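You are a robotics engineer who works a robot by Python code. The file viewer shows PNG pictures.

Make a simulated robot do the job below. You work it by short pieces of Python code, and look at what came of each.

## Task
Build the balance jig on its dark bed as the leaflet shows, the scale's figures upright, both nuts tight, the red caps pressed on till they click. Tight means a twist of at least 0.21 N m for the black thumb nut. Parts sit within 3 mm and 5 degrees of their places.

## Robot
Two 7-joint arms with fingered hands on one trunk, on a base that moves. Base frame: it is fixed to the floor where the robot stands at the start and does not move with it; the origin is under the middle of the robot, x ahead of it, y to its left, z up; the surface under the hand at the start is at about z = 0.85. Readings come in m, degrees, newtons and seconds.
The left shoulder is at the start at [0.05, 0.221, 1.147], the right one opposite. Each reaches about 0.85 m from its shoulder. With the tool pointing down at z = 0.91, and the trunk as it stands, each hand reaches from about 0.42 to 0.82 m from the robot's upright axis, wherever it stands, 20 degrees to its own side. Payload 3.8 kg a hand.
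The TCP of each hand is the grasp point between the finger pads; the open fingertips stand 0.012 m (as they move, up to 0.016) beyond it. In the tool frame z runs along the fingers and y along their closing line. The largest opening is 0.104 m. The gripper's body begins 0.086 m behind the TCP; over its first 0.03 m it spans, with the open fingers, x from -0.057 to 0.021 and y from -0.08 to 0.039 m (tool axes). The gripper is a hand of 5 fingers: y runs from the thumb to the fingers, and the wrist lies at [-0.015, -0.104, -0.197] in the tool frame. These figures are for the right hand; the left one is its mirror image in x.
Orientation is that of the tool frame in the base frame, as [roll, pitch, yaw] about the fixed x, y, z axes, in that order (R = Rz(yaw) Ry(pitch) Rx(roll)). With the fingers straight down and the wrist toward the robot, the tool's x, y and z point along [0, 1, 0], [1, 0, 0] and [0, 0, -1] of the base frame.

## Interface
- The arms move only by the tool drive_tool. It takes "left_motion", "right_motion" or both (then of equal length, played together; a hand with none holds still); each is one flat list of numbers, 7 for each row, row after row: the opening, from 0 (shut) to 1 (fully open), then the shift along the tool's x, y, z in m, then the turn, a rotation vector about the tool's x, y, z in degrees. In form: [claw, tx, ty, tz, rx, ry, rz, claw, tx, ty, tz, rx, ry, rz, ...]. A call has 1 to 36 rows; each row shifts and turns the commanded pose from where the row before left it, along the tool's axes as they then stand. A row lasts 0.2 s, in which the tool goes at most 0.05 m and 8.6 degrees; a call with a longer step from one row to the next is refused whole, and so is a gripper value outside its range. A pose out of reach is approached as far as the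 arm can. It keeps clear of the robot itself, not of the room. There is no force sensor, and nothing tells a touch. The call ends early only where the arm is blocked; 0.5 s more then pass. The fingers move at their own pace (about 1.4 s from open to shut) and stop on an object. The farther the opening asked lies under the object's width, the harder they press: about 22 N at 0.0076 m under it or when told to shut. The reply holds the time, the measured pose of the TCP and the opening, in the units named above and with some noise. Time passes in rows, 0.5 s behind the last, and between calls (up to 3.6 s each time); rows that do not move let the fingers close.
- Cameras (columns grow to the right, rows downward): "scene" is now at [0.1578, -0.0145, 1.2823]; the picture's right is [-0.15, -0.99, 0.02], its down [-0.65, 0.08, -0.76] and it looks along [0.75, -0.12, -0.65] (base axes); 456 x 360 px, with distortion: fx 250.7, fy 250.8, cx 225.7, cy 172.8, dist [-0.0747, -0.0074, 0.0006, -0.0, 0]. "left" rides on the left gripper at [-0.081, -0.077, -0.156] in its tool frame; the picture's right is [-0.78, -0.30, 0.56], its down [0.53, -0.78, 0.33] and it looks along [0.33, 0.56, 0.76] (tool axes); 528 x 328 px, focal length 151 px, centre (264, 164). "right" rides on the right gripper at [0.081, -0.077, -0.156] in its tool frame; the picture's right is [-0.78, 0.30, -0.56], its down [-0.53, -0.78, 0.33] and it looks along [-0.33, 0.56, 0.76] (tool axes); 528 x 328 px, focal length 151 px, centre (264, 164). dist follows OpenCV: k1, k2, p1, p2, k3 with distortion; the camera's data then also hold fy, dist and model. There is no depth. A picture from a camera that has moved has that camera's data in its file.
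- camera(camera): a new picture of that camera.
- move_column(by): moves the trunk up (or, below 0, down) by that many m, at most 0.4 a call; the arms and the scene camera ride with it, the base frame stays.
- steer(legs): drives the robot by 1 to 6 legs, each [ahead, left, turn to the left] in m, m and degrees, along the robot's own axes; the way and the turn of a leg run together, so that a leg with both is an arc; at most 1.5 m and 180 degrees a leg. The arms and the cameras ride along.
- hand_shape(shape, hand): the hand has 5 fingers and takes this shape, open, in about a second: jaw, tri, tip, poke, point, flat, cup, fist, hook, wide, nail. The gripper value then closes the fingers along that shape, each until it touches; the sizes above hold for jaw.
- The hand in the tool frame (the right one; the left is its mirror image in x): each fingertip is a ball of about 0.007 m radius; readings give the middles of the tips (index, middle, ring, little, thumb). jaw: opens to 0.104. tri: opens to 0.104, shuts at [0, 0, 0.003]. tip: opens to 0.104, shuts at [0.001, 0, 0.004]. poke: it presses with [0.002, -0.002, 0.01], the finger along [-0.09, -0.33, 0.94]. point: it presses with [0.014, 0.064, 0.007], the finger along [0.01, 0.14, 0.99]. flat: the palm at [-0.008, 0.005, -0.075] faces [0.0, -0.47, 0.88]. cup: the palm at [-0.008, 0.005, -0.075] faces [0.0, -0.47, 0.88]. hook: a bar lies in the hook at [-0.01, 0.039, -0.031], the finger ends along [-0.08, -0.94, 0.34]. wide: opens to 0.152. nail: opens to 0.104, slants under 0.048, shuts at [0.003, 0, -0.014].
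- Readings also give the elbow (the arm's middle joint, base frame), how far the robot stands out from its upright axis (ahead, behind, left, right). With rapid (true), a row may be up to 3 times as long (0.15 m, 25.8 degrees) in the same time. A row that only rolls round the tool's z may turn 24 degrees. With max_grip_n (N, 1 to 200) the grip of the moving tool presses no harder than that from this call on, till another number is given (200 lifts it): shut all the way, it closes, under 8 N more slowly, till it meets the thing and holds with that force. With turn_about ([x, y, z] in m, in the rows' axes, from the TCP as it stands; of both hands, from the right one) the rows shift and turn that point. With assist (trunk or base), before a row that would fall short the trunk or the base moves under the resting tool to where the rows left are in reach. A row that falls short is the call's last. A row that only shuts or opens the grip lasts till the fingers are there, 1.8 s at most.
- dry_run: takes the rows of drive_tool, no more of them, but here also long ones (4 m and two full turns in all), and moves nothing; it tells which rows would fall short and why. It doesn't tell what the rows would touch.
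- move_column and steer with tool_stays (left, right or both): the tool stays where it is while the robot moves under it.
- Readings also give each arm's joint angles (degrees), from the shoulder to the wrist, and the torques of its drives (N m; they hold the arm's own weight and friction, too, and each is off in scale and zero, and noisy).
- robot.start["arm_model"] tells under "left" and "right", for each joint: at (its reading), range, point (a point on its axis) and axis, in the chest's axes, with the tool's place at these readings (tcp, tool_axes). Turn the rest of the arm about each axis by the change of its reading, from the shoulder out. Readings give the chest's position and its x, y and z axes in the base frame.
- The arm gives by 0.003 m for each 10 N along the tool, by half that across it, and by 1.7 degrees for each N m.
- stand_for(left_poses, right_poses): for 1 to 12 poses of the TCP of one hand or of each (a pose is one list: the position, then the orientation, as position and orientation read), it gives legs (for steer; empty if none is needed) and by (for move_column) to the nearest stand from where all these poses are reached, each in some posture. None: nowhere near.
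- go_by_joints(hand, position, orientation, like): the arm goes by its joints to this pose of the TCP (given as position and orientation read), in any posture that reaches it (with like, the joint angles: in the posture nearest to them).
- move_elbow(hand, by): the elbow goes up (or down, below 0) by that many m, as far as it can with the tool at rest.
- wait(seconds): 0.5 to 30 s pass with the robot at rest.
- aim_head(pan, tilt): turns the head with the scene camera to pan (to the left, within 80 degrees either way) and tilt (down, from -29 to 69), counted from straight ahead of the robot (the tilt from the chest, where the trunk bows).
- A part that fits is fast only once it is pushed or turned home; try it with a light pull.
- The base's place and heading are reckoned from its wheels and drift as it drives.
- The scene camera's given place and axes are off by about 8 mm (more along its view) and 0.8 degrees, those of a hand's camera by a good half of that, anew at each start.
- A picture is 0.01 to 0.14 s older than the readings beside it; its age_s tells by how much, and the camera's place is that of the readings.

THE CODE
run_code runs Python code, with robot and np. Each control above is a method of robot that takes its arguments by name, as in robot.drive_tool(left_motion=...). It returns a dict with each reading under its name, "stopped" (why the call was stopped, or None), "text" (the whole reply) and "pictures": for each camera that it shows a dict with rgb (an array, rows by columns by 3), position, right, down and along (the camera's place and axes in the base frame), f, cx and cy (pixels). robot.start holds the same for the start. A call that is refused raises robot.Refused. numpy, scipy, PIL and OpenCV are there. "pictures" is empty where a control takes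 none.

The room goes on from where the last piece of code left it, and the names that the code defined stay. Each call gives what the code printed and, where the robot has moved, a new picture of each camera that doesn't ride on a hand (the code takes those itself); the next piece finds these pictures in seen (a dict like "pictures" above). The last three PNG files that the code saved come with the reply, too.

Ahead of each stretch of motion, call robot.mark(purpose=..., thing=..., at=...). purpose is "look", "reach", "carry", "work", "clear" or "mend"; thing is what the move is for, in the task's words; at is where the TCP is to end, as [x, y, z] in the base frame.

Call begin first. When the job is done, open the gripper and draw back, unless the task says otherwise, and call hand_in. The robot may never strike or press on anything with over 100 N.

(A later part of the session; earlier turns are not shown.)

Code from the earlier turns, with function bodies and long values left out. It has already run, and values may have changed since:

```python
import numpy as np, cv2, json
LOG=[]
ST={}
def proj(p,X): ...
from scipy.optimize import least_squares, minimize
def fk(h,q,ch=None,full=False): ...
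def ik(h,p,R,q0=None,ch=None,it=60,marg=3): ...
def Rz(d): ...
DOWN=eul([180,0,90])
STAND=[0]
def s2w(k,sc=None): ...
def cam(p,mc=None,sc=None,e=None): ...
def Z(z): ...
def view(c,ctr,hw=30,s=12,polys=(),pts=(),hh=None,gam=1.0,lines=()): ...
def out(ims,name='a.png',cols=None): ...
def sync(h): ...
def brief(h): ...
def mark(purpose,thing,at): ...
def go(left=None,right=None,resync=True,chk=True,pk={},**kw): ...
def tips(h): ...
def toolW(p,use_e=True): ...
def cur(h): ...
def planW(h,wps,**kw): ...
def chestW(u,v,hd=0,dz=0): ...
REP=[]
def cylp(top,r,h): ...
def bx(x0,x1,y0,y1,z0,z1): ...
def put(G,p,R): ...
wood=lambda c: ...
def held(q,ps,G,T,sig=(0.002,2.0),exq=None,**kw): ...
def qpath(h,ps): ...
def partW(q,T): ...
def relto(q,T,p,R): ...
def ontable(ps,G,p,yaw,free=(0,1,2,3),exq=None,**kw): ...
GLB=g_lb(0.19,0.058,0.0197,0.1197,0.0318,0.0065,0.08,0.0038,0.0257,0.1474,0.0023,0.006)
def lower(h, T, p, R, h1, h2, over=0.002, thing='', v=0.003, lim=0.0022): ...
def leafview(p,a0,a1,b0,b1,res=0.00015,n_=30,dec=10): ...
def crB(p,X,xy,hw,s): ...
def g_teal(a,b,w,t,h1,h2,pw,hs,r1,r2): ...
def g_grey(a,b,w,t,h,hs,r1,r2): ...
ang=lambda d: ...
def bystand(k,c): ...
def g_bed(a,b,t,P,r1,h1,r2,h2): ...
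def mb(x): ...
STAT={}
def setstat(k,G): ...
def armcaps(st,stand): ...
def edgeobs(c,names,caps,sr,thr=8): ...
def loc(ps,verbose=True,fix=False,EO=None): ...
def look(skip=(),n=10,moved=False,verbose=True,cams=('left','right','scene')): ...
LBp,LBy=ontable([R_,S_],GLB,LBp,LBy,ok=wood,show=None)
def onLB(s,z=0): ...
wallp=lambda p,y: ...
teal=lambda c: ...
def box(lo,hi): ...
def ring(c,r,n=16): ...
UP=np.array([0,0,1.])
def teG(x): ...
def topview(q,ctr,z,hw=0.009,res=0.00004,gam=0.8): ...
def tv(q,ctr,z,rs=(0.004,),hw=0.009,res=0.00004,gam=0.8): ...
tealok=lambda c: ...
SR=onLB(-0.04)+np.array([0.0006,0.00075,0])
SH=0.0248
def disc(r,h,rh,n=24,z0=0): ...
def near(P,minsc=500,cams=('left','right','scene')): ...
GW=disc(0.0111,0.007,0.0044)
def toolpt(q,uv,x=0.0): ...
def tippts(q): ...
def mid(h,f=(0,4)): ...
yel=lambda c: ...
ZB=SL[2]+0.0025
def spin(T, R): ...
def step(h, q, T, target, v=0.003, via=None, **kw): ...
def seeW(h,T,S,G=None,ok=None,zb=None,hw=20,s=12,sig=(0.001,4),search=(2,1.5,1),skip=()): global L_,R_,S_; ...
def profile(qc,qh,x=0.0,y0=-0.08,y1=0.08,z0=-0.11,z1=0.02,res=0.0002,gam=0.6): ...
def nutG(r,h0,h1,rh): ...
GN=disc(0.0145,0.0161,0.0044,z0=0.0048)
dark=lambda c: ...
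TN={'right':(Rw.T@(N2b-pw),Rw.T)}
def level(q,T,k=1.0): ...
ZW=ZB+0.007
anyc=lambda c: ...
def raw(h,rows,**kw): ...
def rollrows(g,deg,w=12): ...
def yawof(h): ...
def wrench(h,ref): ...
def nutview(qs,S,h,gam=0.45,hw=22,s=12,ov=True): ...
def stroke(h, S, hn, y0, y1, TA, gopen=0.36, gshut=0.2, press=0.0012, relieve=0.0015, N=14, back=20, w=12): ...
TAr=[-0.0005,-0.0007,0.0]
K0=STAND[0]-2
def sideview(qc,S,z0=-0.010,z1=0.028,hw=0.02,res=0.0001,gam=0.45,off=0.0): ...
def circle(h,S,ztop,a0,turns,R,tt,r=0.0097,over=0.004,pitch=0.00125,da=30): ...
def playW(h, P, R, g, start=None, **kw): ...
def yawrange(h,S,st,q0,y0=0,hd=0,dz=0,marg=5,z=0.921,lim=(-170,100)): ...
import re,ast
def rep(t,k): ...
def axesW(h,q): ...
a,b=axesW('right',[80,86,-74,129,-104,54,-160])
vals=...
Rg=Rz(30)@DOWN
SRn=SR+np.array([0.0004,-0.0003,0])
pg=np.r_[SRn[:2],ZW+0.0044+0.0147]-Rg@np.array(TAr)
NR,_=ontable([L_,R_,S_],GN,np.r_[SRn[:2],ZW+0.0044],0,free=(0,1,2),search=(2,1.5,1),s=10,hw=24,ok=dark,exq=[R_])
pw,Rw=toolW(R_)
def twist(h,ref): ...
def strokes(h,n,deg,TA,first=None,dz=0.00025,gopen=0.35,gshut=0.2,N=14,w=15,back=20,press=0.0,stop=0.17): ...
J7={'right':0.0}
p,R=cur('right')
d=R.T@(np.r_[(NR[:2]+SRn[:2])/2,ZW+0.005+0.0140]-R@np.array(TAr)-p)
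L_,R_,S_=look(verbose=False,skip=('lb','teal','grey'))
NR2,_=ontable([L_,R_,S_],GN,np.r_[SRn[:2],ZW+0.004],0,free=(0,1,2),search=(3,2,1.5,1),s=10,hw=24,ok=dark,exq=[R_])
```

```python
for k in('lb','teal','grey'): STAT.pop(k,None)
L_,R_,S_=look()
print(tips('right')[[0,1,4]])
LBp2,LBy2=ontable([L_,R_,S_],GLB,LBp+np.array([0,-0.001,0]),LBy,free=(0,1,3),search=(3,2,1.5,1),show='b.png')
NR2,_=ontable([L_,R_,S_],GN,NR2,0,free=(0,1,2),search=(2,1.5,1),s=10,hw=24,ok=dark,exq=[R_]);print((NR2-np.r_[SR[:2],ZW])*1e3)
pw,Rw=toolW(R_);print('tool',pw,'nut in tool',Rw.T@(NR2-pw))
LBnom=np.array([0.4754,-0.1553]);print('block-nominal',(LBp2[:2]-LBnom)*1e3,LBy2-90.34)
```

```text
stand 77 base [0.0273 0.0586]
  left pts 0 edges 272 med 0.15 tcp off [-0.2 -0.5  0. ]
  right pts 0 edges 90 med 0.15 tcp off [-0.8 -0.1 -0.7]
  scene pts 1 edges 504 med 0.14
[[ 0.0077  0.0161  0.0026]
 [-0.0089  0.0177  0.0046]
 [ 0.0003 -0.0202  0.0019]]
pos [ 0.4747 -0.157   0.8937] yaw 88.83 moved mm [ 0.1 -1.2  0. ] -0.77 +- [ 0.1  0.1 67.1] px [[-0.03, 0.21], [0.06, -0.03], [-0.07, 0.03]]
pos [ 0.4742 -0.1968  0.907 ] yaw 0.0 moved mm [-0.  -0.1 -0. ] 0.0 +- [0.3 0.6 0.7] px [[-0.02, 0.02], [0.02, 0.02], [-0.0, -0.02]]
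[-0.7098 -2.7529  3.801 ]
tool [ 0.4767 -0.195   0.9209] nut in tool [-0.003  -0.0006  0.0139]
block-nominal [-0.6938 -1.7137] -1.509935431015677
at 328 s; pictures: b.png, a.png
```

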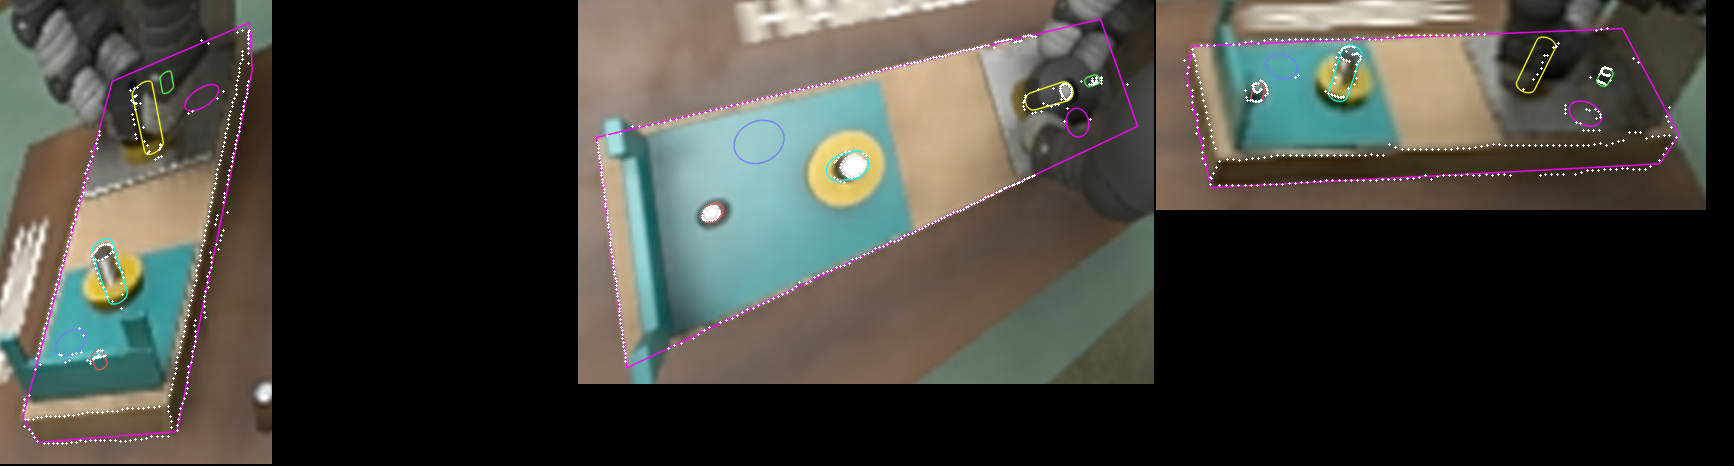

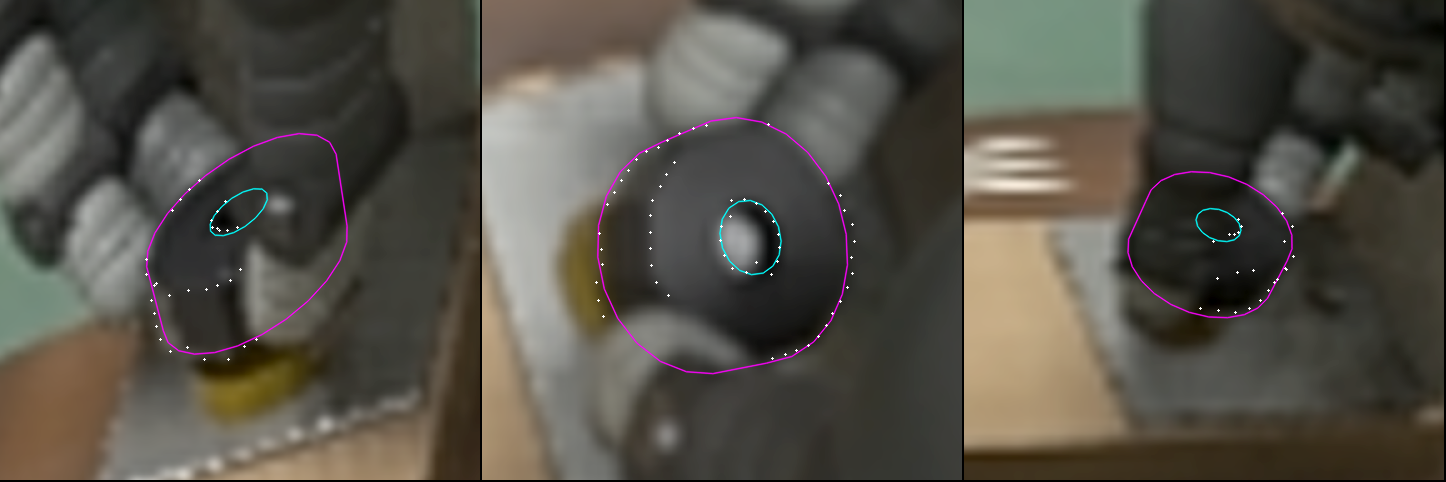

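```python
def swivels(h,p,R,q0,ch,n=14,stepd=8):
    out_=[]
    for sgn in(1,-1):
        q,e=ik(h,p,R,q0,ch,marg=-60,it=100);prev=None;L=[]
        for i in range(n):
            pp,RR,pts,axs=fk(h,q,ch,True);J=np.r_[np.cross(axs,pp-pts).T,axs.T];nv=np.linalg.svd(J)[2][-1]
            if prev is None: nv*=sgn*np.sign(nv[0])
            elif nv@prev<0: nv=-nv
            prev=nv;L.append((q.round().astype(int).tolist(),pts[3].round(2).tolist()));q,e=ik(h,p,R,q+nv*stepd*2,ch,marg=-60)
        out_=L[::-1]+out_ if sgn<0 else L
    return out_
ch=chestW(0.027,0.059)
for y in(60,-45):
    q=ST['right_joint angles']
    for yy in np.linspace(-44,y,8): q,e=ik('right',np.r_[SR[:2],0.92],Rz(yy)@DOWN,q,ch,marg=-60)
    print(y)
    for r in swivels('right',np.r_[SR[:2],0.92],Rz(y)@DOWN,q,ch,n=10)[:13]: print('  ',r)
```

```text
60
   ([24, 34, 6, 116, -111, 102, -215], [0.17, -0.33, 0.92])
   ([23, 44, 1, 116, -104, 93, -213], [0.16, -0.37, 0.95])
   ([24, 54, -4, 116, -98, 85, -211], [0.15, -0.4, 0.99])
   ([26, 63, -11, 116, -92, 76, -210], [0.15, -0.42, 1.02])
   ([31, 71, -20, 116, -86, 69, -210], [0.14, -0.43, 1.06])
   ([39, 76, -30, 116, -82, 64, -211], [0.14, -0.44, 1.08])
   ([49, 79, -42, 116, -80, 61, -211], [0.14, -0.44, 1.1])
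   ([59, 80, -53, 116, -78, 59, -212], [0.14, -0.45, 1.11])
   ([70, 81, -65, 116, -76, 57, -212], [0.15, -0.45, 1.12])
   ([81, 82, -76, 116, -75, 55, -213], [0.15, -0.45, 1.13])
   ([81, 82, -76, 116, -75, 55, -213], [0.15, -0.45, 1.13])
   ([92, 82, -88, 116, -73, 54, -213], [0.15, -0.45, 1.14])
   ([103, 82, -100, 116, -72, 53, -214], [0.15, -0.45, 1.15])
-45
   ([24, 14, -11, 130, -195, 121, -135], [0.18, -0.23, 0.88])
   ([26, 23, -15, 130, -186, 122, -126], [0.19, -0.27, 0.9])
   ([29, 31, -19, 130, -177, 122, -117], [0.2, -0.3, 0.92])
   ([33, 38, -24, 130, -167, 121, -108], [0.2, -0.33, 0.94])
   ([38, 45, -30, 130, -159, 119, -100], [0.21, -0.36, 0.97])
   ([44, 52, -37, 130, -152, 116, -93], [0.21, -0.38, 1.0])
   ([52, 57, -46, 130, -145, 113, -87], [0.21, -0.4, 1.03])
   ([61, 61, -56, 130, -140, 110, -82], [0.22, -0.41, 1.06])
   ([71, 63, -67, 130, -136, 107, -79], [0.22, -0.41, 1.08])
   ([81, 65, -77, 130, -133, 104, -76], [0.22, -0.41, 1.11])
   ([81, 65, -77, 130, -133, 104, -76], [0.22, -0.41, 1.11])
   ([91, 65, -88, 130, -130, 101, -73], [0.23, -0.42, 1.13])
   ([102, 65, -99, 130, -127, 98, -70], [0.23, -0.41, 1.15])
at 328 s; pictures: none, as the robot has not moved
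```

```python
strokes('right',7,75,TAr,gopen=0.34,stop=0.15)
L_,R_,S_=look(verbose=False)
NR2,_=ontable([L_,R_,S_],GN,np.r_[0.4752,-0.1955,ZW+0.002],0,free=(0,1,2),search=(3,2,1.5,1),s=10,hw=24,ok=dark,exq=[R_]);print((NR2-np.r_[0.4756,-0.1953,ZW])*1e3)
pw,Rw=toolW(R_);print('tool',pw,'nut in tool',Rw.T@(NR2-pw))
```

```text
0 t 332.9 yaw -43.8 [ 477.6 -196.5  920. ] w 0.024 [14.3, 1.54, 5.66, 0.46, -0.53, 0.27, 0.01]
1 t 337.8 yaw -43.7 [ 477.9 -196.   919.2] w 0.024 [14.15, 1.57, 5.3, 0.47, -0.41, 0.3, -0.03]
2 t 342.9 yaw -43.8 [ 478.2 -195.9  920.2] w 0.0243 [13.07, 1.35, 4.94, 0.42, -0.17, 0.39, -0.03]
3 t 348.8 yaw -43.5 [ 477.8 -194.7  919.3] w 0.0235 [13.01, 1.91, 5.28, 1.27, -0.26, 0.14, -0.01]
4 t 354.0 yaw -43.7 [ 478.7 -195.4  919.4] w 0.0233 [12.15, 1.8, 4.87, 0.58, -0.19, 0.37, -0.01]
5 t 359.3 yaw -43.7 [ 478.1 -194.6  919.2] w 0.0251 [12.99, 1.66, 4.88, 0.65, -0.13, 0.46, -0.07]
6 t 364.7 yaw -43.7 [ 477.6 -195.   919. ] w 0.0236 [13.47, 1.95, 5.51, 1.07, -0.48, 0.34, 0.04]
pos [ 0.4748 -0.1974  0.9051] yaw 0.0 moved mm [-0.4 -1.9 -0.1] 0.0 +- [0.3 0.6 0.7] px [[-0.01, 0.05], [0.05, 0.02], [-0.01, -0.02]]
[-0.7847 -2.0885  1.8789]
tool [ 0.4764 -0.195   0.919 ] nut in tool [-0.0028  0.0005  0.0139]
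at 365 s; pictures: scene, a.png
```

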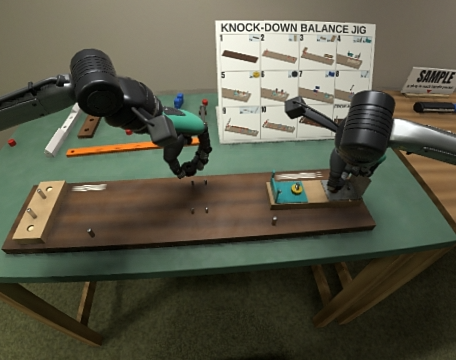

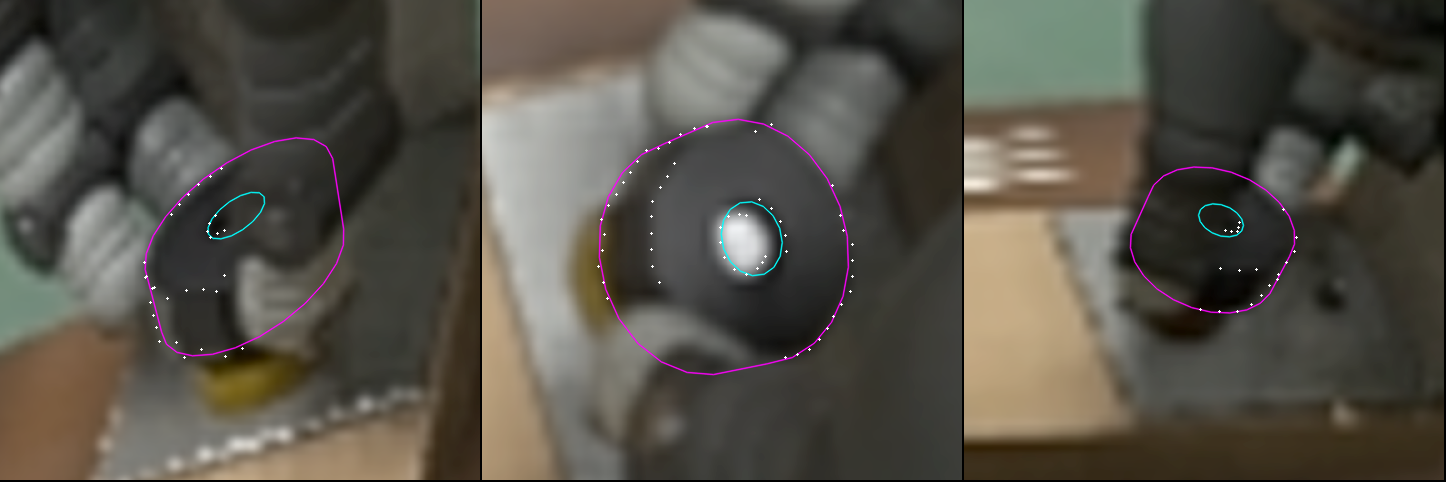

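```python
strokes('right',7,75,TAr,gopen=0.34,stop=0.13)
L_,R_,S_=look(verbose=False)
NR2,_=ontable([L_,R_,S_],GN,np.r_[0.4752,-0.1965,ZW+0.0005],0,free=(0,1,2),search=(3,2,1.5,1),s=10,hw=24,ok=dark,exq=[R_]);print((NR2-np.r_[0.4756,-0.1953,ZW])*1e3)
pw,Rw=toolW(R_);print('tool',pw,'nut in tool',Rw.T@(NR2-pw),tips('right')[[0,1,4]])
```

```text
0 t 369.9 yaw -43.9 [ 476.1 -195.5  920.3] w 0.0227 [13.36, 1.72, 4.9, 0.85, -0.29, 0.45, -0.07]
1 t 374.9 yaw -43.6 [ 475.6 -194.4  919.1] w 0.0223 [12.84, 1.63, 5.01, 0.9, -0.06, 0.13, -0.03]
2 t 380.1 yaw -43.9 [ 476.3 -195.   919. ] w 0.0231 [12.88, 1.64, 4.62, 0.97, -0.2, 0.33, -0.01]
3 t 385.1 yaw -43.7 [ 475.7 -195.3  919.2] w 0.0244 [11.85, 1.3, 4.54, 1.12, -0.15, 0.38, 0.0]
4 t 390.1 yaw -43.7 [ 476.8 -194.5  918.8] w 0.0239 [12.61, 2.62, 4.58, 0.4, -0.22, 0.77, 0.01]
5 t 395.2 yaw -44.0 [ 476.2 -197.2  917.7] w 0.0228 [13.64, 0.47, 5.54, 0.84, -0.31, -0.3, 0.19]
pos [ 0.4773 -0.1956  0.9032] yaw 0.0 moved mm [ 2.1  0.9 -0.5] 0.0 +- [0.2 0.5 0.6] px [[0.01, 0.01], [0.02, 0.0], [-0.01, -0.01]]
[ 1.7428 -0.33   -0.0183]
tool [ 0.4763 -0.1972  0.9183] nut in tool [ 0.0019 -0.0004  0.015 ] [[ 0.008   0.0192  0.0038]
 [-0.0086  0.0168  0.004 ]
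 [-0.0011 -0.0198  0.0027]]
at 395 s; pictures: scene, a.png
```

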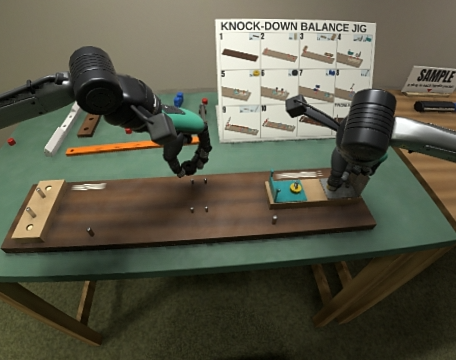

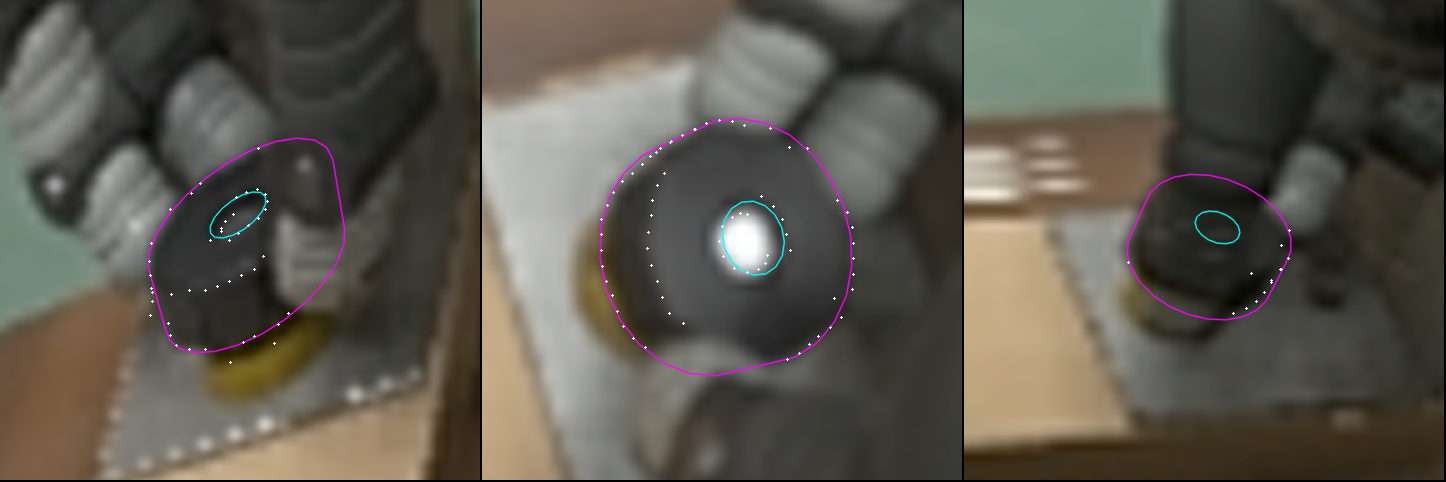

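```python
def wfeat(h,q):
    pp,RR,pts,axs=fk(h,q,chestW(0,0),True)
    return [np.r_[[axs[j]@np.cross(RR[:,k],UP) for k in range(3)],axs[j]@np.cross(pp-pts[j],UP),1] for j in(4,5,6)]
WG={}
for h in('left','right'):
    D=[(rep(t,h+'_joint angles'),rep(t,h+'_joint torques')) for t in REP if rep(t,h+'_joint torques')]
    seen_={};
    for q_,t_ in D: seen_.setdefault(tuple(np.round(np.array(q_)/4)),[]).append((q_,t_))
    D=[(v[0][0],np.median([x[1] for x in v],0)) for v in seen_.values()]
    X=np.array([wfeat(h,q_) for q_,_ in D]);Y=np.array([t_[4:] for _,t_ in D]);WG[h]=[]
    for j in range(3):
        r=least_squares(lambda c:np.r_[X[:,j]@c-Y[:,j],0.01*c],np.zeros(5),loss='soft_l1',f_scale=0.04);WG[h].append(r.x)
        e=X[:,j]@r.x-Y[:,j];print(h,j+5,len(D),r.x.round(3),'mad',np.median(abs(e)).round(3))
def twist(h,t=None,q=None):
    q=ST[h+'_joint angles'] if q is None else q;t=ST[h+'_joint torques'] if t is None else t
    dt=np.array(t[4:])-[f@c for f,c in zip(wfeat(h,q),WG[h])]
    pp,RR,pts,axs=fk(h,q,chestW(0,0),True);Jv=np.cross(axs,pp-pts)[4:]
    A=np.c_[Jv,-axs[4:,2]];x=np.linalg.lstsq(np.r_[A/np.array([[.06],[.06],[.03]]),np.c_[np.diag([1/8,1/8,1/3]),np.zeros(3)]],np.r_[dt/[.06,.06,.03],0,0,0],rcond=None)[0]
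    return 'twist %.2f Nm  F %s  dt %s'%(x[3],x[:3].round(1),dt.round(2))
for t in [t for t in REP if rep(t,'right_joint torques')][-8:]: print(twist('right',rep(t,'right_joint torques'),rep(t,'right_joint angles')))
```

```text
left 5 45 [0.031 0.743 0.867 0.252 0.029] mad 0.057
left 6 45 [-0.005  0.732  0.947  0.257  0.149] mad 0.052
left 7 45 [ 0.341  0.034 -0.026 -0.007 -0.081] mad 0.028
right 5 37 [-0.096  0.594 -0.498 -0.037  0.251] mad 0.036
right 6 37 [0.457 0.902 1.856 0.433 0.392] mad 0.037
right 7 37 [-0.458  0.883 -0.658 -0.045  0.293] mad 0.027
twist -0.05 Nm  F [-1.1 -0.5 -0. ]  dt [ 0.15  0.19 -0.09]
twist 0.01 Nm  F [ 0.7 -0.7  0.1]  dt [-0.2   0.08  0.02]
twist -0.07 Nm  F [-0.4 -0.9  0. ]  dt [-0.02  0.18 -0.08]
twist -0.04 Nm  F [-0.7  0.9 -0.1]  dt [ 0.21 -0.14 -0.04]
twist -0.01 Nm  F [-0.5 -0.1 -0. ]  dt [ 0.08  0.06 -0.02]
twist 0.02 Nm  F [-0.8 -0.1 -0. ]  dt [ 0.13  0.12 -0.01]
twist 0.08 Nm  F [-1.1 -1.7  0. ]  dt [ 0.05  0.5  -0.  ]
twist 0.11 Nm  F [ 1.4  2.5 -0. ]  dt [-0.04 -0.58  0.18]
at 395 s; pictures: none, as the robot has not moved
```

```python
mark('work','black thumb nut',cur('right')[0])
raw('right',[[0.34,0,0,0,0,0,0]]+rollrows(0.34,-64,20),turn_about=TAr)
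print(twist('right'));brief('right')
L_,R_,S_=look(verbose=False)
NR2,_=ontable([L_,R_,S_],GN,np.r_[0.4765,-0.1955,ZW],0,free=(0,1,2),search=(3,2,1.5,1),s=10,hw=24,ok=dark,exq=[R_]);print((NR2-np.r_[0.4756,-0.1953,ZW])*1e3)
p,R=cur('right');d=R.T@(NR2+Z(0.0143)-R@np.array(TAr)-p);print(d)
raw('right',[[0.32,*d,0,0,0],[0.15,0,0,0,0,0,0]],max_grip_n=20);print(twist('right'),ST['right_width'])
for i in range(3):
    raw('right',[[0.15,0,0,0,0,0,8],[0.15,0,0,0,0,0,8]],turn_about=TAr);s_=twist('right');print(round(yawof('right'),1),s_,ST['right_width'],tips('right')[[0,1,4]].tolist())
    if float(s_.split()[1])>0.33: break
```

```text
twist -0.03 Nm  F [-0.2  0.2 -0. ]  dt [ 0.04 -0.02 -0.02]
right W [ 0.4759 -0.1949  0.9183] yaw/tilt [-0.2 -0.3 20.3] w 0.0352 | err mm [0. 0. 0.] deg [0. 0. 0.] q [  82   86  -80  130 -113   53 -149]
pos [ 0.4775 -0.1968  0.9029] yaw 0.0 moved mm [ 1.  -1.3 -0.3] 0.0 +- [0.3 0.4 0.5] px [[0.1, 0.01], [0.07, -0.02], [-0.05, 0.0]]
[ 1.8555 -1.543  -0.3298]
[-0.0022  0.0005  0.0013]
twist 0.05 Nm  F [0.9 0.1 0.1]  dt [-0.11 -0.1   0.04] 0.0267
4.7 twist 0.10 Nm  F [ 1.  -0.5  0.1]  dt [-0.22  0.04  0.07] 0.0213 [[0.008, 0.0152, 0.0028], [-0.0094, 0.0186, 0.0029], [-0.0032, -0.0203, 0.0016]]
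-11.1 twist 0.34 Nm  F [ 1.5 -1.3  0.1]  dt [-0.38  0.31  0.26] 0.0211 [[0.0087, 0.0139, 0.0029], [-0.0094, 0.0186, 0.0029], [-0.0032, -0.0203, 0.0016]]
at 401 s; pictures: scene, a.png
```

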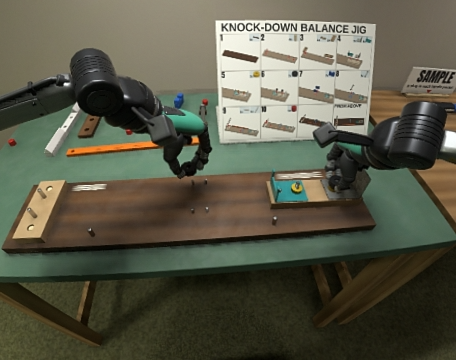

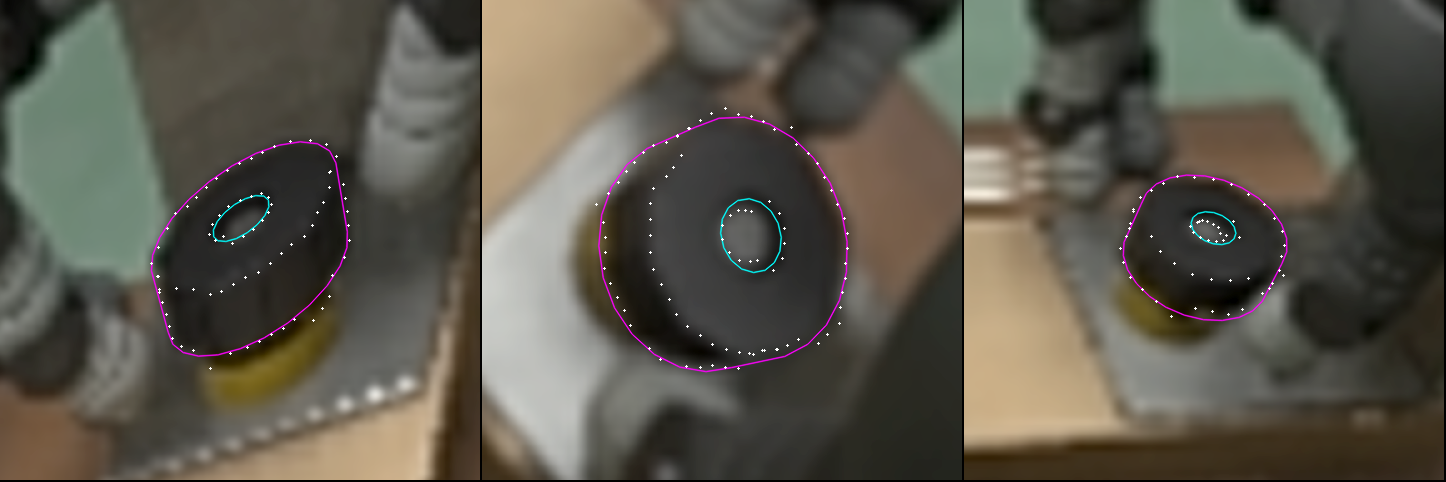

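```python
L0,R0,S0=look(verbose=False)
raw('right',[[0.15,0,0,0,0,0,5],[0.15,0,0,0,0,0,5]],turn_about=TAr);print(round(yawof('right'),1),twist('right'),ST['right_width'],tips('right')[[0,1,4]].tolist())
L_,R_,S_=look(verbose=False)
LBp2,LBy2=ontable([L_,R_,S_],GLB,LBp2,LBy2,free=(0,1,3),search=(3,2,1.5,1),show=False);print('block-nominal',(LBp2[:2]-LBnom)*1e3,LBy2-90.34)
P=np.r_[0.4775,-0.1965,ZW+0.016]
out([tv(q_,P,P[2],(0.0145,),hw=0.025,res=0.0001,gam=0.5) for q_ in(R0,R_)]+[sideview(q_,P) for q_ in (L0,L_)],'a.png',2)
```

```text
-21.1 twist 0.42 Nm  F [ 1.5 -1.7  0.1]  dt [-0.41  0.45  0.32] 0.0221 [[0.0087, 0.0139, 0.0029], [-0.0094, 0.0186, 0.0029], [-0.0032, -0.0203, 0.0016]]
pos [ 0.4758 -0.158   0.8937] yaw 88.47 moved mm [ 1.1 -1.   0. ] -0.36 +- [ 0.1  0.1 63.1] px [[-0.01, 0.16], [0.11, -0.03], [-0.11, 0.07]]
block-nominal [ 0.4316 -2.6956] -1.8677107023110437
at 402 s; pictures: scene, a.png
```

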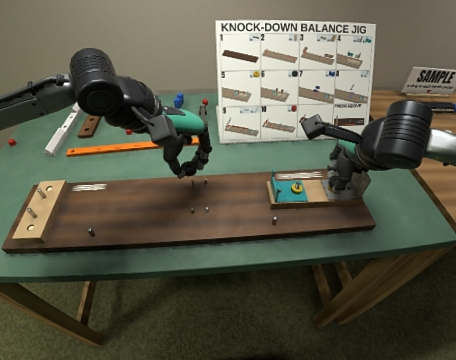

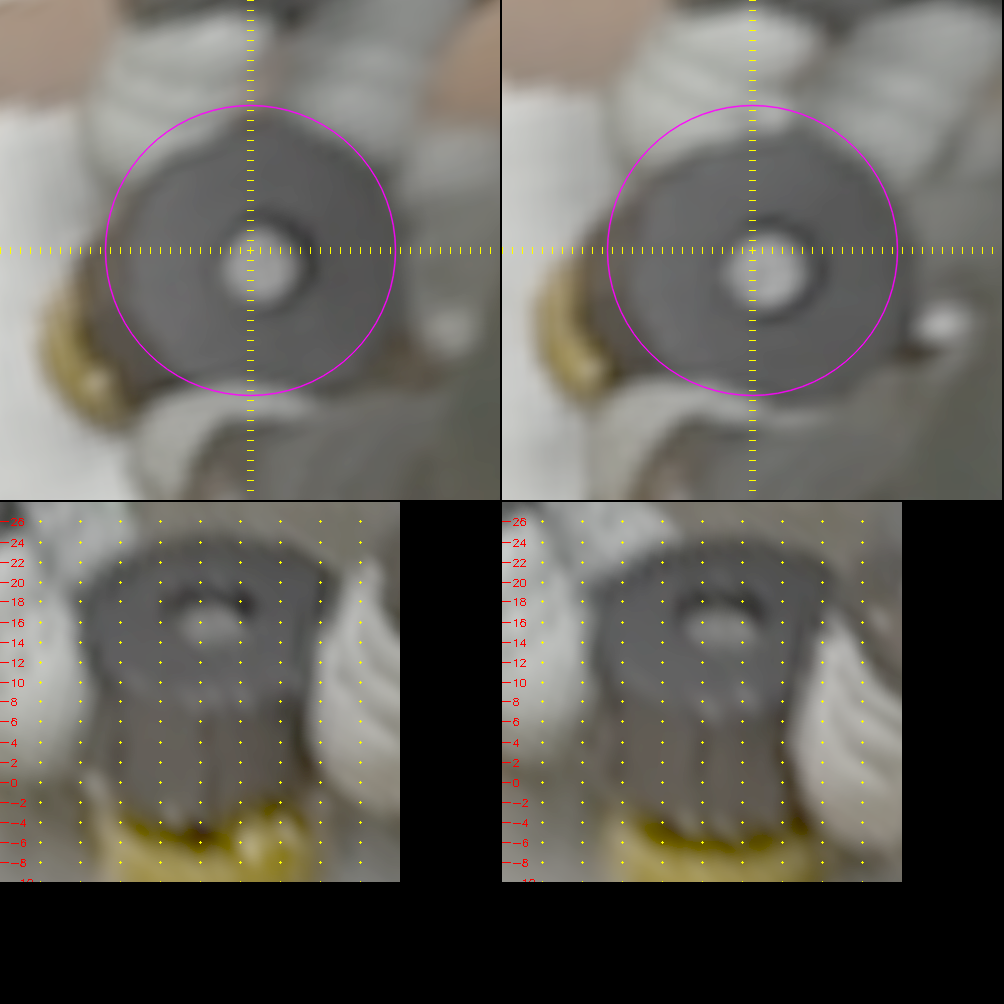

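```python
p,R=cur('right');pk_=np.array([0.50,-0.41,0.99]);mark('clear','black thumb nut',pk_)
raw('right',[[0.35,0,0,0,0,0,0]])
go(right=[(p+Z(0.075),Rz(-12)@DOWN,0.36),(pk_,Rz(-12)@DOWN,0.45)],pk=dict(v=0.035,blend=0.025))
L_,R_,S_=look()
LBp2,LBy2=ontable([L_,R_,S_],GLB,LBp2,LBy2,free=(0,1,3),search=(3,2,1.5,1),show='b.png');print('block-nominal',(LBp2[:2]-LBnom)*1e3,LBy2-90.34)
SL=LBp2+Rz(LBy2)@np.array([0.04,0,0])+np.array([0.0003,0.0005,0]);print(SL)
WLp,_=ontable([L_,R_,S_],GW,np.r_[SL[:2],ZB],0,free=(0,1,2),search=(3,2,1),ok=yel,exq=[],show=False)
NR2,_=ontable([L_,R_,S_],GN,np.r_[0.475,-0.1975,ZW],0,free=(0,1,2),search=(3,2,1.5,1),show=False,ok=dark,exq=[R_])
out([tv(q_,SL,SL[2]+SH,(0.0037,)) for q_ in(L_,R_,S_)],'a.png',3)
```

```text
right W [ 0.5009 -0.4121  0.9916] yaw/tilt [ -0.4   0.2 -11.8] w 0.0455 | err mm [ 0.9 -2.1  1.6] deg [-0.4  0.3  0.2] q [  86   97  -72  111 -104   62 -150]
stand 83 base [0.0267 0.0595]
  left pts 0 edges 279 med 0.12 tcp off [-0.7 -0.5  0.7]
  right pts 0 edges 84 med 0.11 tcp off [-0.9  1.1 -0.5]
  scene pts 2 edges 529 med 0.14
pos [ 0.4754 -0.1561  0.8937] yaw 88.88 moved mm [-0.4  1.9  0. ] 0.41 +- [ 0.1  0.2 64. ] px [[-0.09, 0.2], [0.06, -0.01], [0.14, 0.06]]
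block-nominal [-0.0173 -0.7657] -1.4592656125450105
[ 0.4765 -0.1156  0.8937]
pos [ 0.4771 -0.1179  0.8958] yaw 0.0 moved mm [ 0.7 -2.4 -0.4] 0.0 +- [0.5 0.7 0.9] px [[0.04, 0.04], [0.0, 0.0], [0.03, -0.06]]
pos [ 0.4749 -0.1961  0.9043] yaw 0.0 moved mm [-0.1  1.4  1.1] 0.0 +- [0.1 0.1 0.2] px [[-0.07, 0.04], [-0.01, 0.05], [0.05, -0.05]]
at 406 s; pictures: scene, b.png, a.png
```

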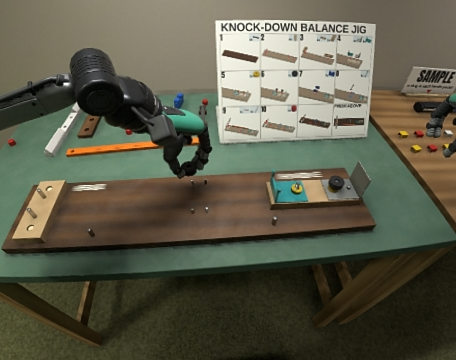

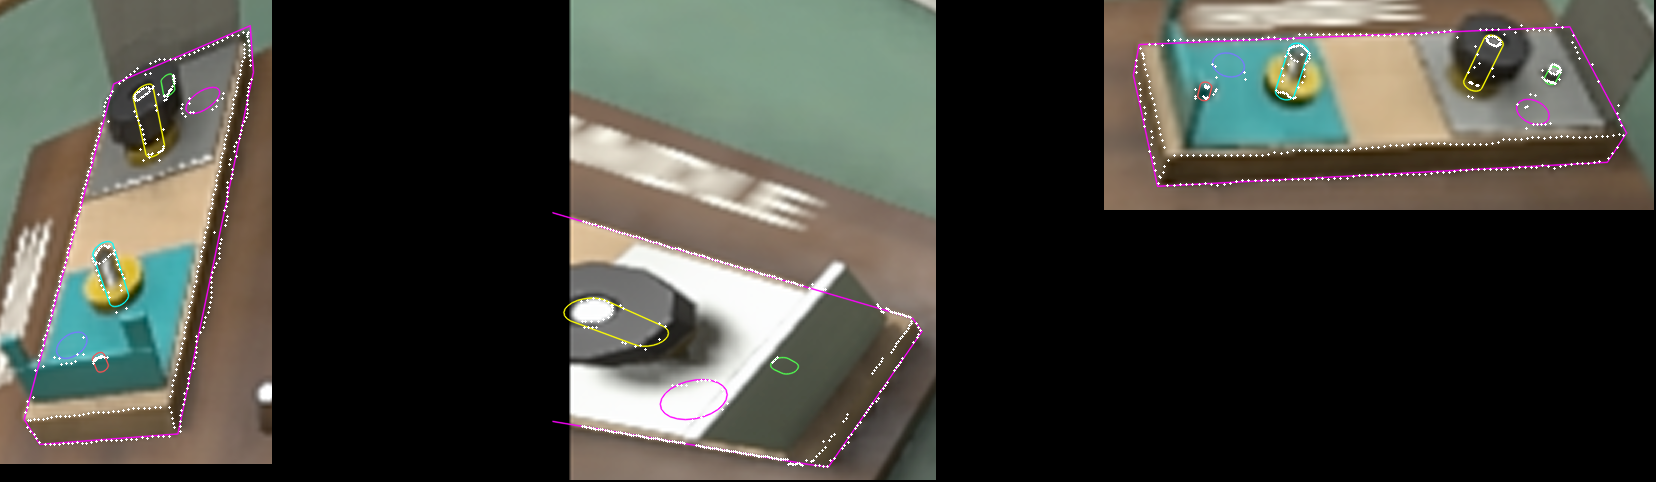

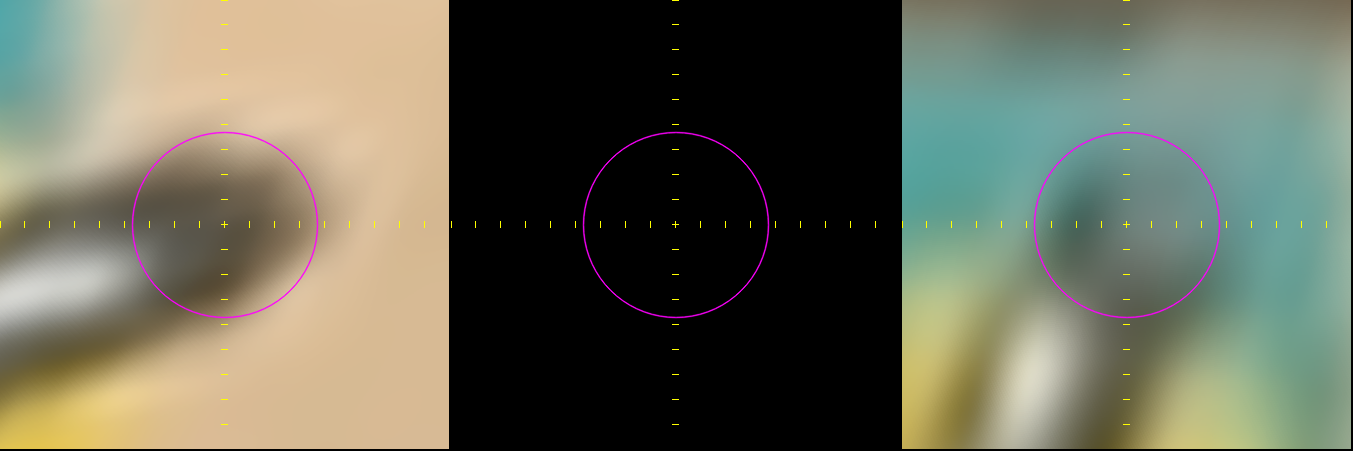

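```python
SL=np.array([0.4763,-0.1159,0.8937])
TN['left']=held(L_,[L_,S_],GN,TN['left'],search=(2,1.5,1),sig=(0.001,2),ok=dark,exq=[],show=False);print(TN['left'][0])
RL=Rz(-75)@DOWN;pl=np.r_[SL[:2],SL[2]+SH+0.006]-RL@TN['left'][0];mark('carry','black thumb nut',pl)
go(left=[(pl+np.array([0.005,0.07,0.035]),Rz(-68)@DOWN),(pl+Z(0.025),RL),(pl,RL)],pk=dict(v=0.03,blend=0.02))
q,T=seeW('left',TN['left'],SL,G=GN,ok=dark,zb=ZW,sig=(0.001,3),hw=24,s=10)
def studview(S,qs,hw=24,s=10,z=0.016):
    ims=[]
    for p_ in qs:
        c=cam(p_);uv=proj(c,(S+Z(z))[None])[0];ims.append(view(c,uv,hw,s,gam=0.6,polys=[np.vstack([ring(S+Z(0.0095),0.0037),ring(S+Z(SH),0.0037)])]+put(GW,np.r_[WLp[:2],ZB],np.eye(3))[0]))
    out(ims,'b.png')
studview(SL,(L_,S_))
```

```text
moved mm [-0.3  0.7 -0.6] deg [-0.45  0.92 -0.03] +- [0.6 0.5 0.7] [1.62 1.43 1.97] px [[0.01, 0.05], [0.03, -0.02]]
[ 0.0017 -0.0008  0.0161]
left W [ 0.4732 -0.1168  0.9414] yaw/tilt [  0.1  -0.1 -74.8] w 0.0217 | err mm [-1.6  0.3  0.8] deg [ 0.  -0.1  0.2] q [ 91  10 -85  90  80 -57   5]
moved mm [-0.1  0.2 -0.3] deg [ 0.28  1.8  -0.16] +- [0.6 0.6 0.7] [1.98 1.65 2.91] px [[0.02, 0.03], [-0.0, -0.0], [0.04, -0.02]]
off mm [-1.3 -0.4 21.8] axis [ 3.  -0.1]
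at 409 s; pictures: scene, a.png, b.png
```

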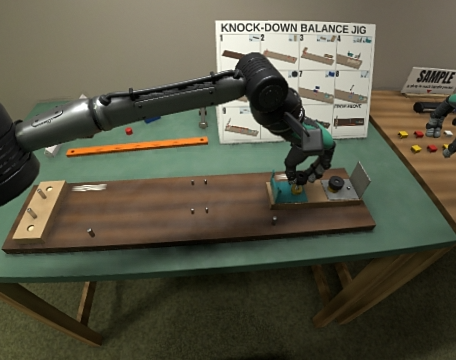

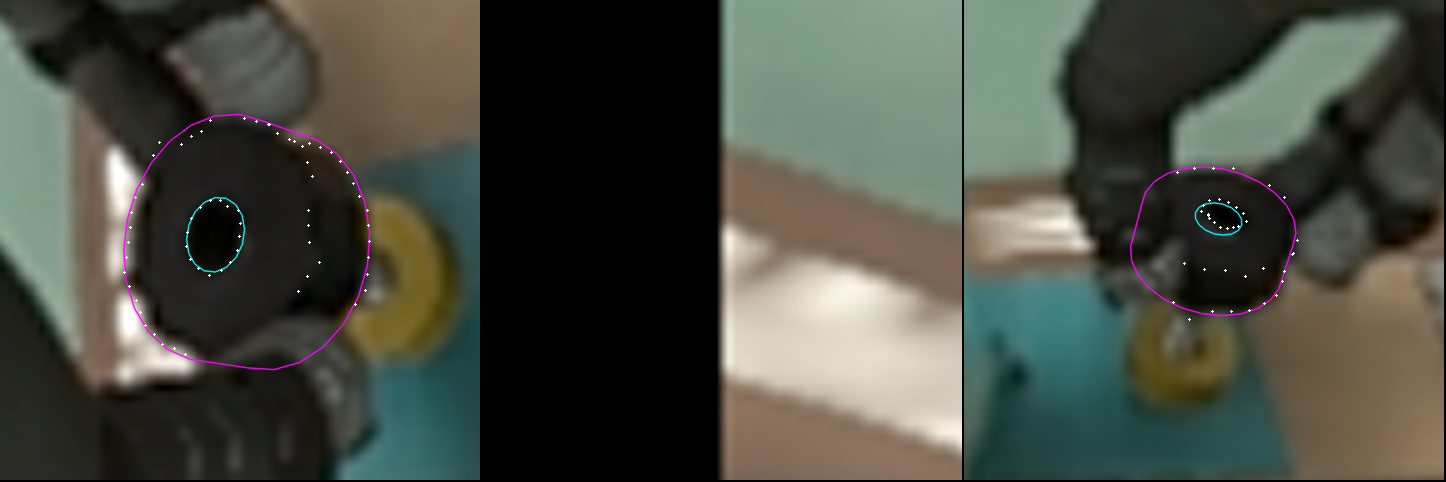

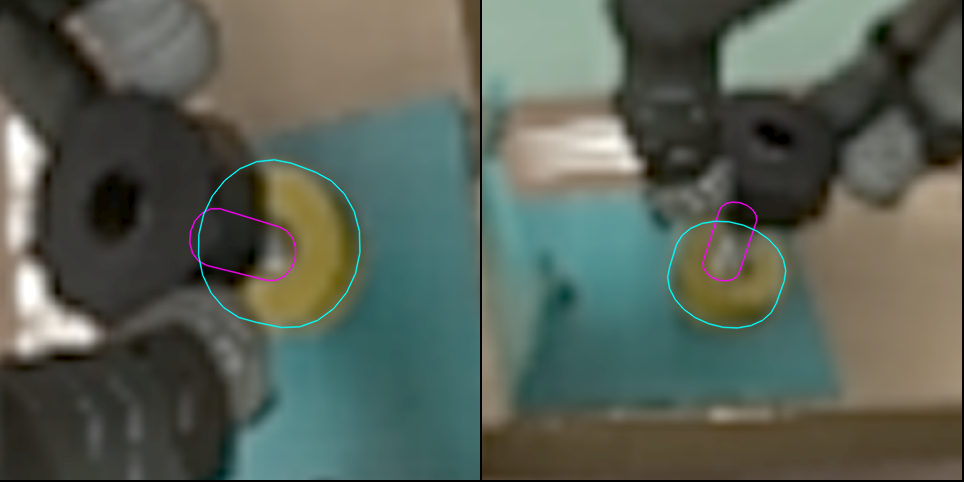

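```python
mark('carry','black thumb nut',cur('left')[0]-Z(0.005))
step('left',q,T,np.r_[SL[:2],ZW+0.0168],v=0.003)
q,T=seeW('left',T,SL,G=GN,ok=dark,zb=ZW,sig=(0.001,2),hw=24,s=10)
WLp,_=ontable([L_,S_],GW,np.r_[SL[:2],ZB],0,free=(0,1),search=(2,1),ok=yel,exq=[],show=False)
studview(SL,(L_,S_))
```

```text
left W [ 0.474  -0.1184  0.9373] yaw/tilt [ -0.   -0.1 -75.3] w 0.0217 | err mm [-1.  -1.2  0.8] deg [ 0.   0.  -0.6] q [ 91  10 -85  89  80 -57   4]
F [ 0.5 -2.2 -0.9]
moved mm [ 0.   0.2 -0. ] deg [ 0.44  0.3  -0.07] +- [0.6 0.5 0.7] [1.54 1.4  1.97] px [[0.03, 0.01], [-0.0, -0.0], [0.01, -0.05]]
off mm [ 0.3 -0.4 17.1] axis [ 3.2 -0.7]
pos [ 0.4768 -0.1181  0.8962] yaw 0.0 moved mm [ 0.5 -2.2  0. ] 0.0 +- [0.3 0.3] px [[0.0, 0.02], [0.02, -0.01]]
at 409 s; pictures: scene, a.png, b.png
```

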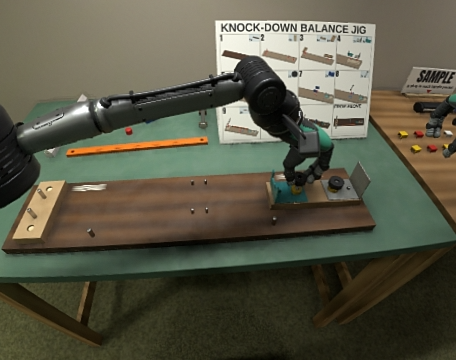

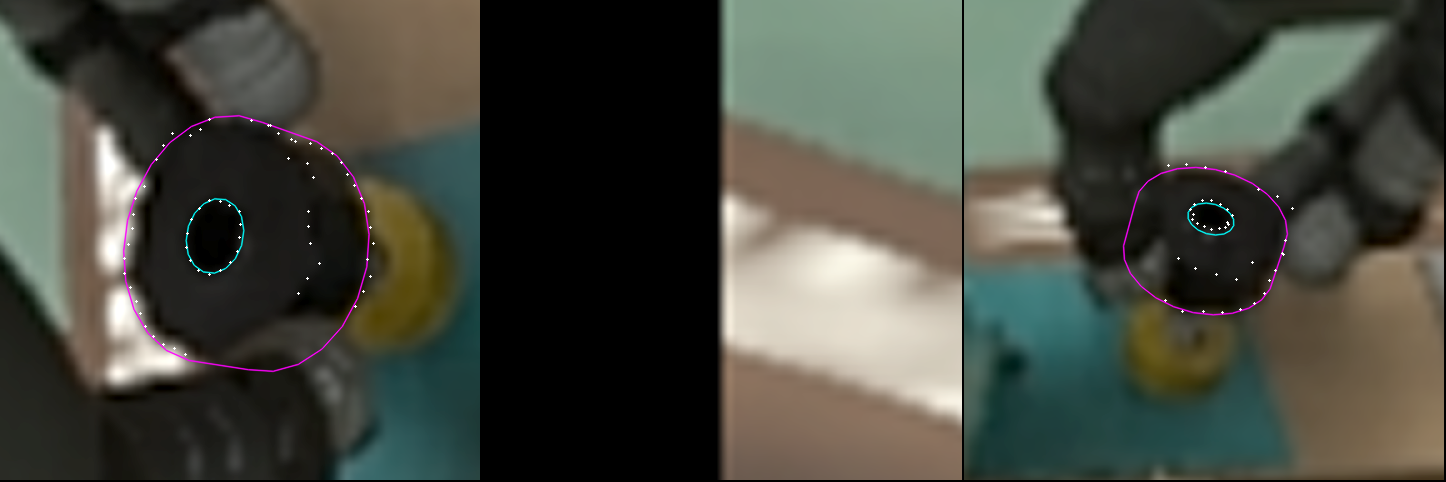

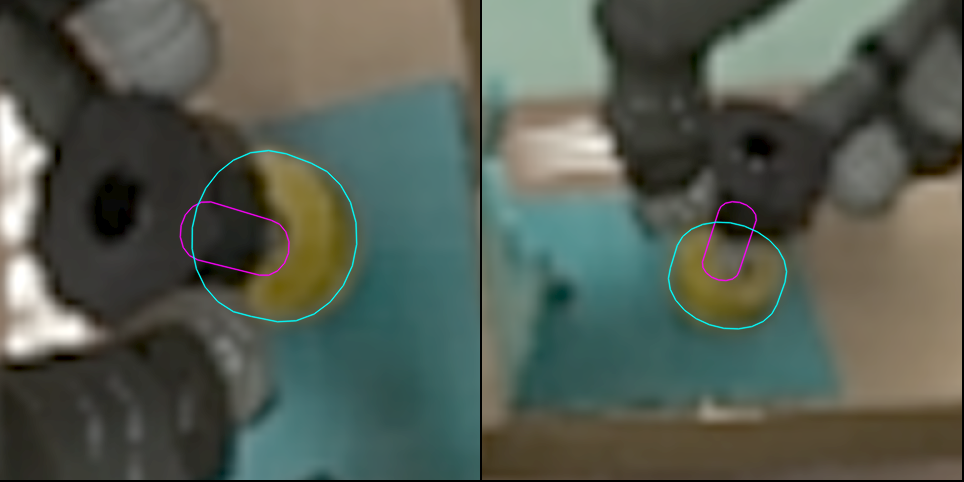

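```python
mark('work','black thumb nut',cur('left')[0]-Z(0.011))
step('left',q,T,np.r_[SL[:2]+[0.0001,-0.0006],ZW+0.0118],v=0.002)
q,T=seeW('left',T,SL,G=GN,ok=dark,zb=ZW,sig=(0.002,3),hw=24,s=10);print(T[0],tips('left')[[0,1,4]],twist('left'))
```

```text
left W [ 0.4756 -0.118   0.9312] yaw/tilt [  0.2  -0.3 -75.2] w 0.0217 | err mm [ 0.7  0.1 -0.3] deg [ 0.  -0.1 -0. ] q [ 90  10 -85  89  80 -57   4]
F [-1.1  3.   1.5]
moved mm [0.  0.5 0.1] deg [ 0.96  0.6  -0.09] +- [0.9 0.7 1.1] [1.95 1.46 2.9 ] px [[0.02, 0.01], [-0.0, -0.0], [0.01, -0.04]]
off mm [-0.2  0.1 11.5] axis [ 3.8 -1.6]
[ 0.0019 -0.0017  0.0164] [[-0.0094  0.0171  0.0043]
 [ 0.0096  0.0189  0.005 ]
 [ 0.     -0.02    0.0029]] twist -0.05 Nm  F [ 0.1  0.  -0. ]  dt [-0.02 -0.    0.04]
at 411 s; pictures: scene, a.png
```

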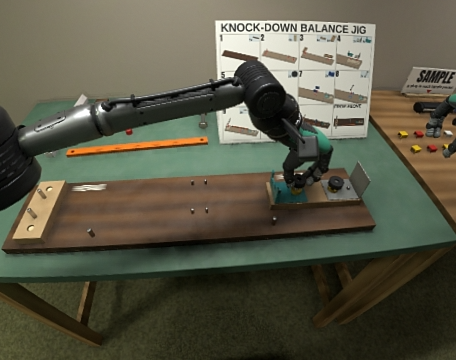

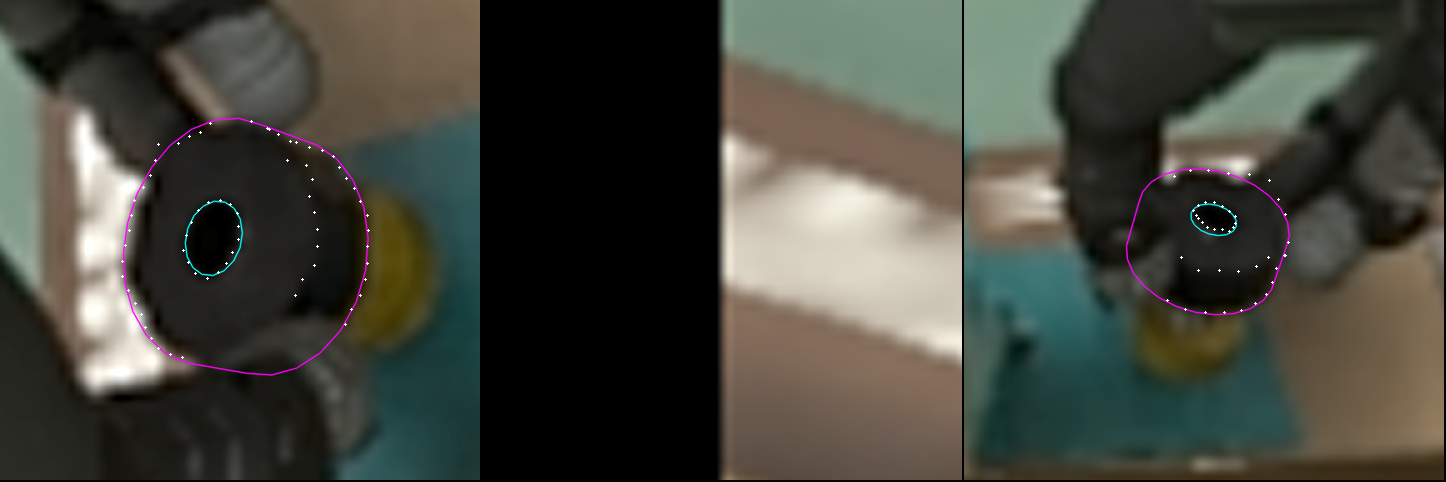

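```python
step('left',q,T,np.r_[SL[:2]+[-0.0001,-0.0002],ZW+0.0025],v=0.002);print(twist('left'))
q,T2=seeW('left',T,SL,G=GN,ok=dark,zb=ZW,sig=(0.002,3),hw=24,s=10);print(T2[0])
TAl=[0.0014,-0.0008,0.0]
p,R=cur('left')
for y in(-140,15):
    sync('left');qpath('left',planW('left',[(p,Rz(y)@DOWN)]))
```

```text
left W [ 0.4748 -0.1182  0.9244] yaw/tilt [  0.1  -0.2 -75.2] w 0.0217 | err mm [0.1 0.1 2.3] deg [-0.1 -0.   0.1] q [ 90  10 -86  89  79 -56   4]
F [ 2.9 -4.3 -6.1]
twist 0.07 Nm  F [ 0.9  1.7 -0.1]  dt [-0.25 -0.31 -0.12]
moved mm [0.5 0.  0.5] deg [-0.12 -0.83 -0.1 ] +- [1.  0.7 1.2] [2.08 1.73 2.92] px [[0.0, 0.02], [0.0, 0.0], [0.03, -0.02]]
off mm [ 0.8 -0.3  5.2] axis [ 2.9 -1.5]
[ 0.0024 -0.0016  0.0159]
n 11 min [ 86. -12. -85.  45.  82. -90. -84.   0.] max [ 89.  10. -77.  87. 110. -56.  -2.   0.]
n 14 min [  90.  -10.  -91.   83.   48. -101.   10.    0.] max [ 93.  10. -86.  97.  76. -56. 104.   0.]
at 412 s; pictures: scene, a.png
```

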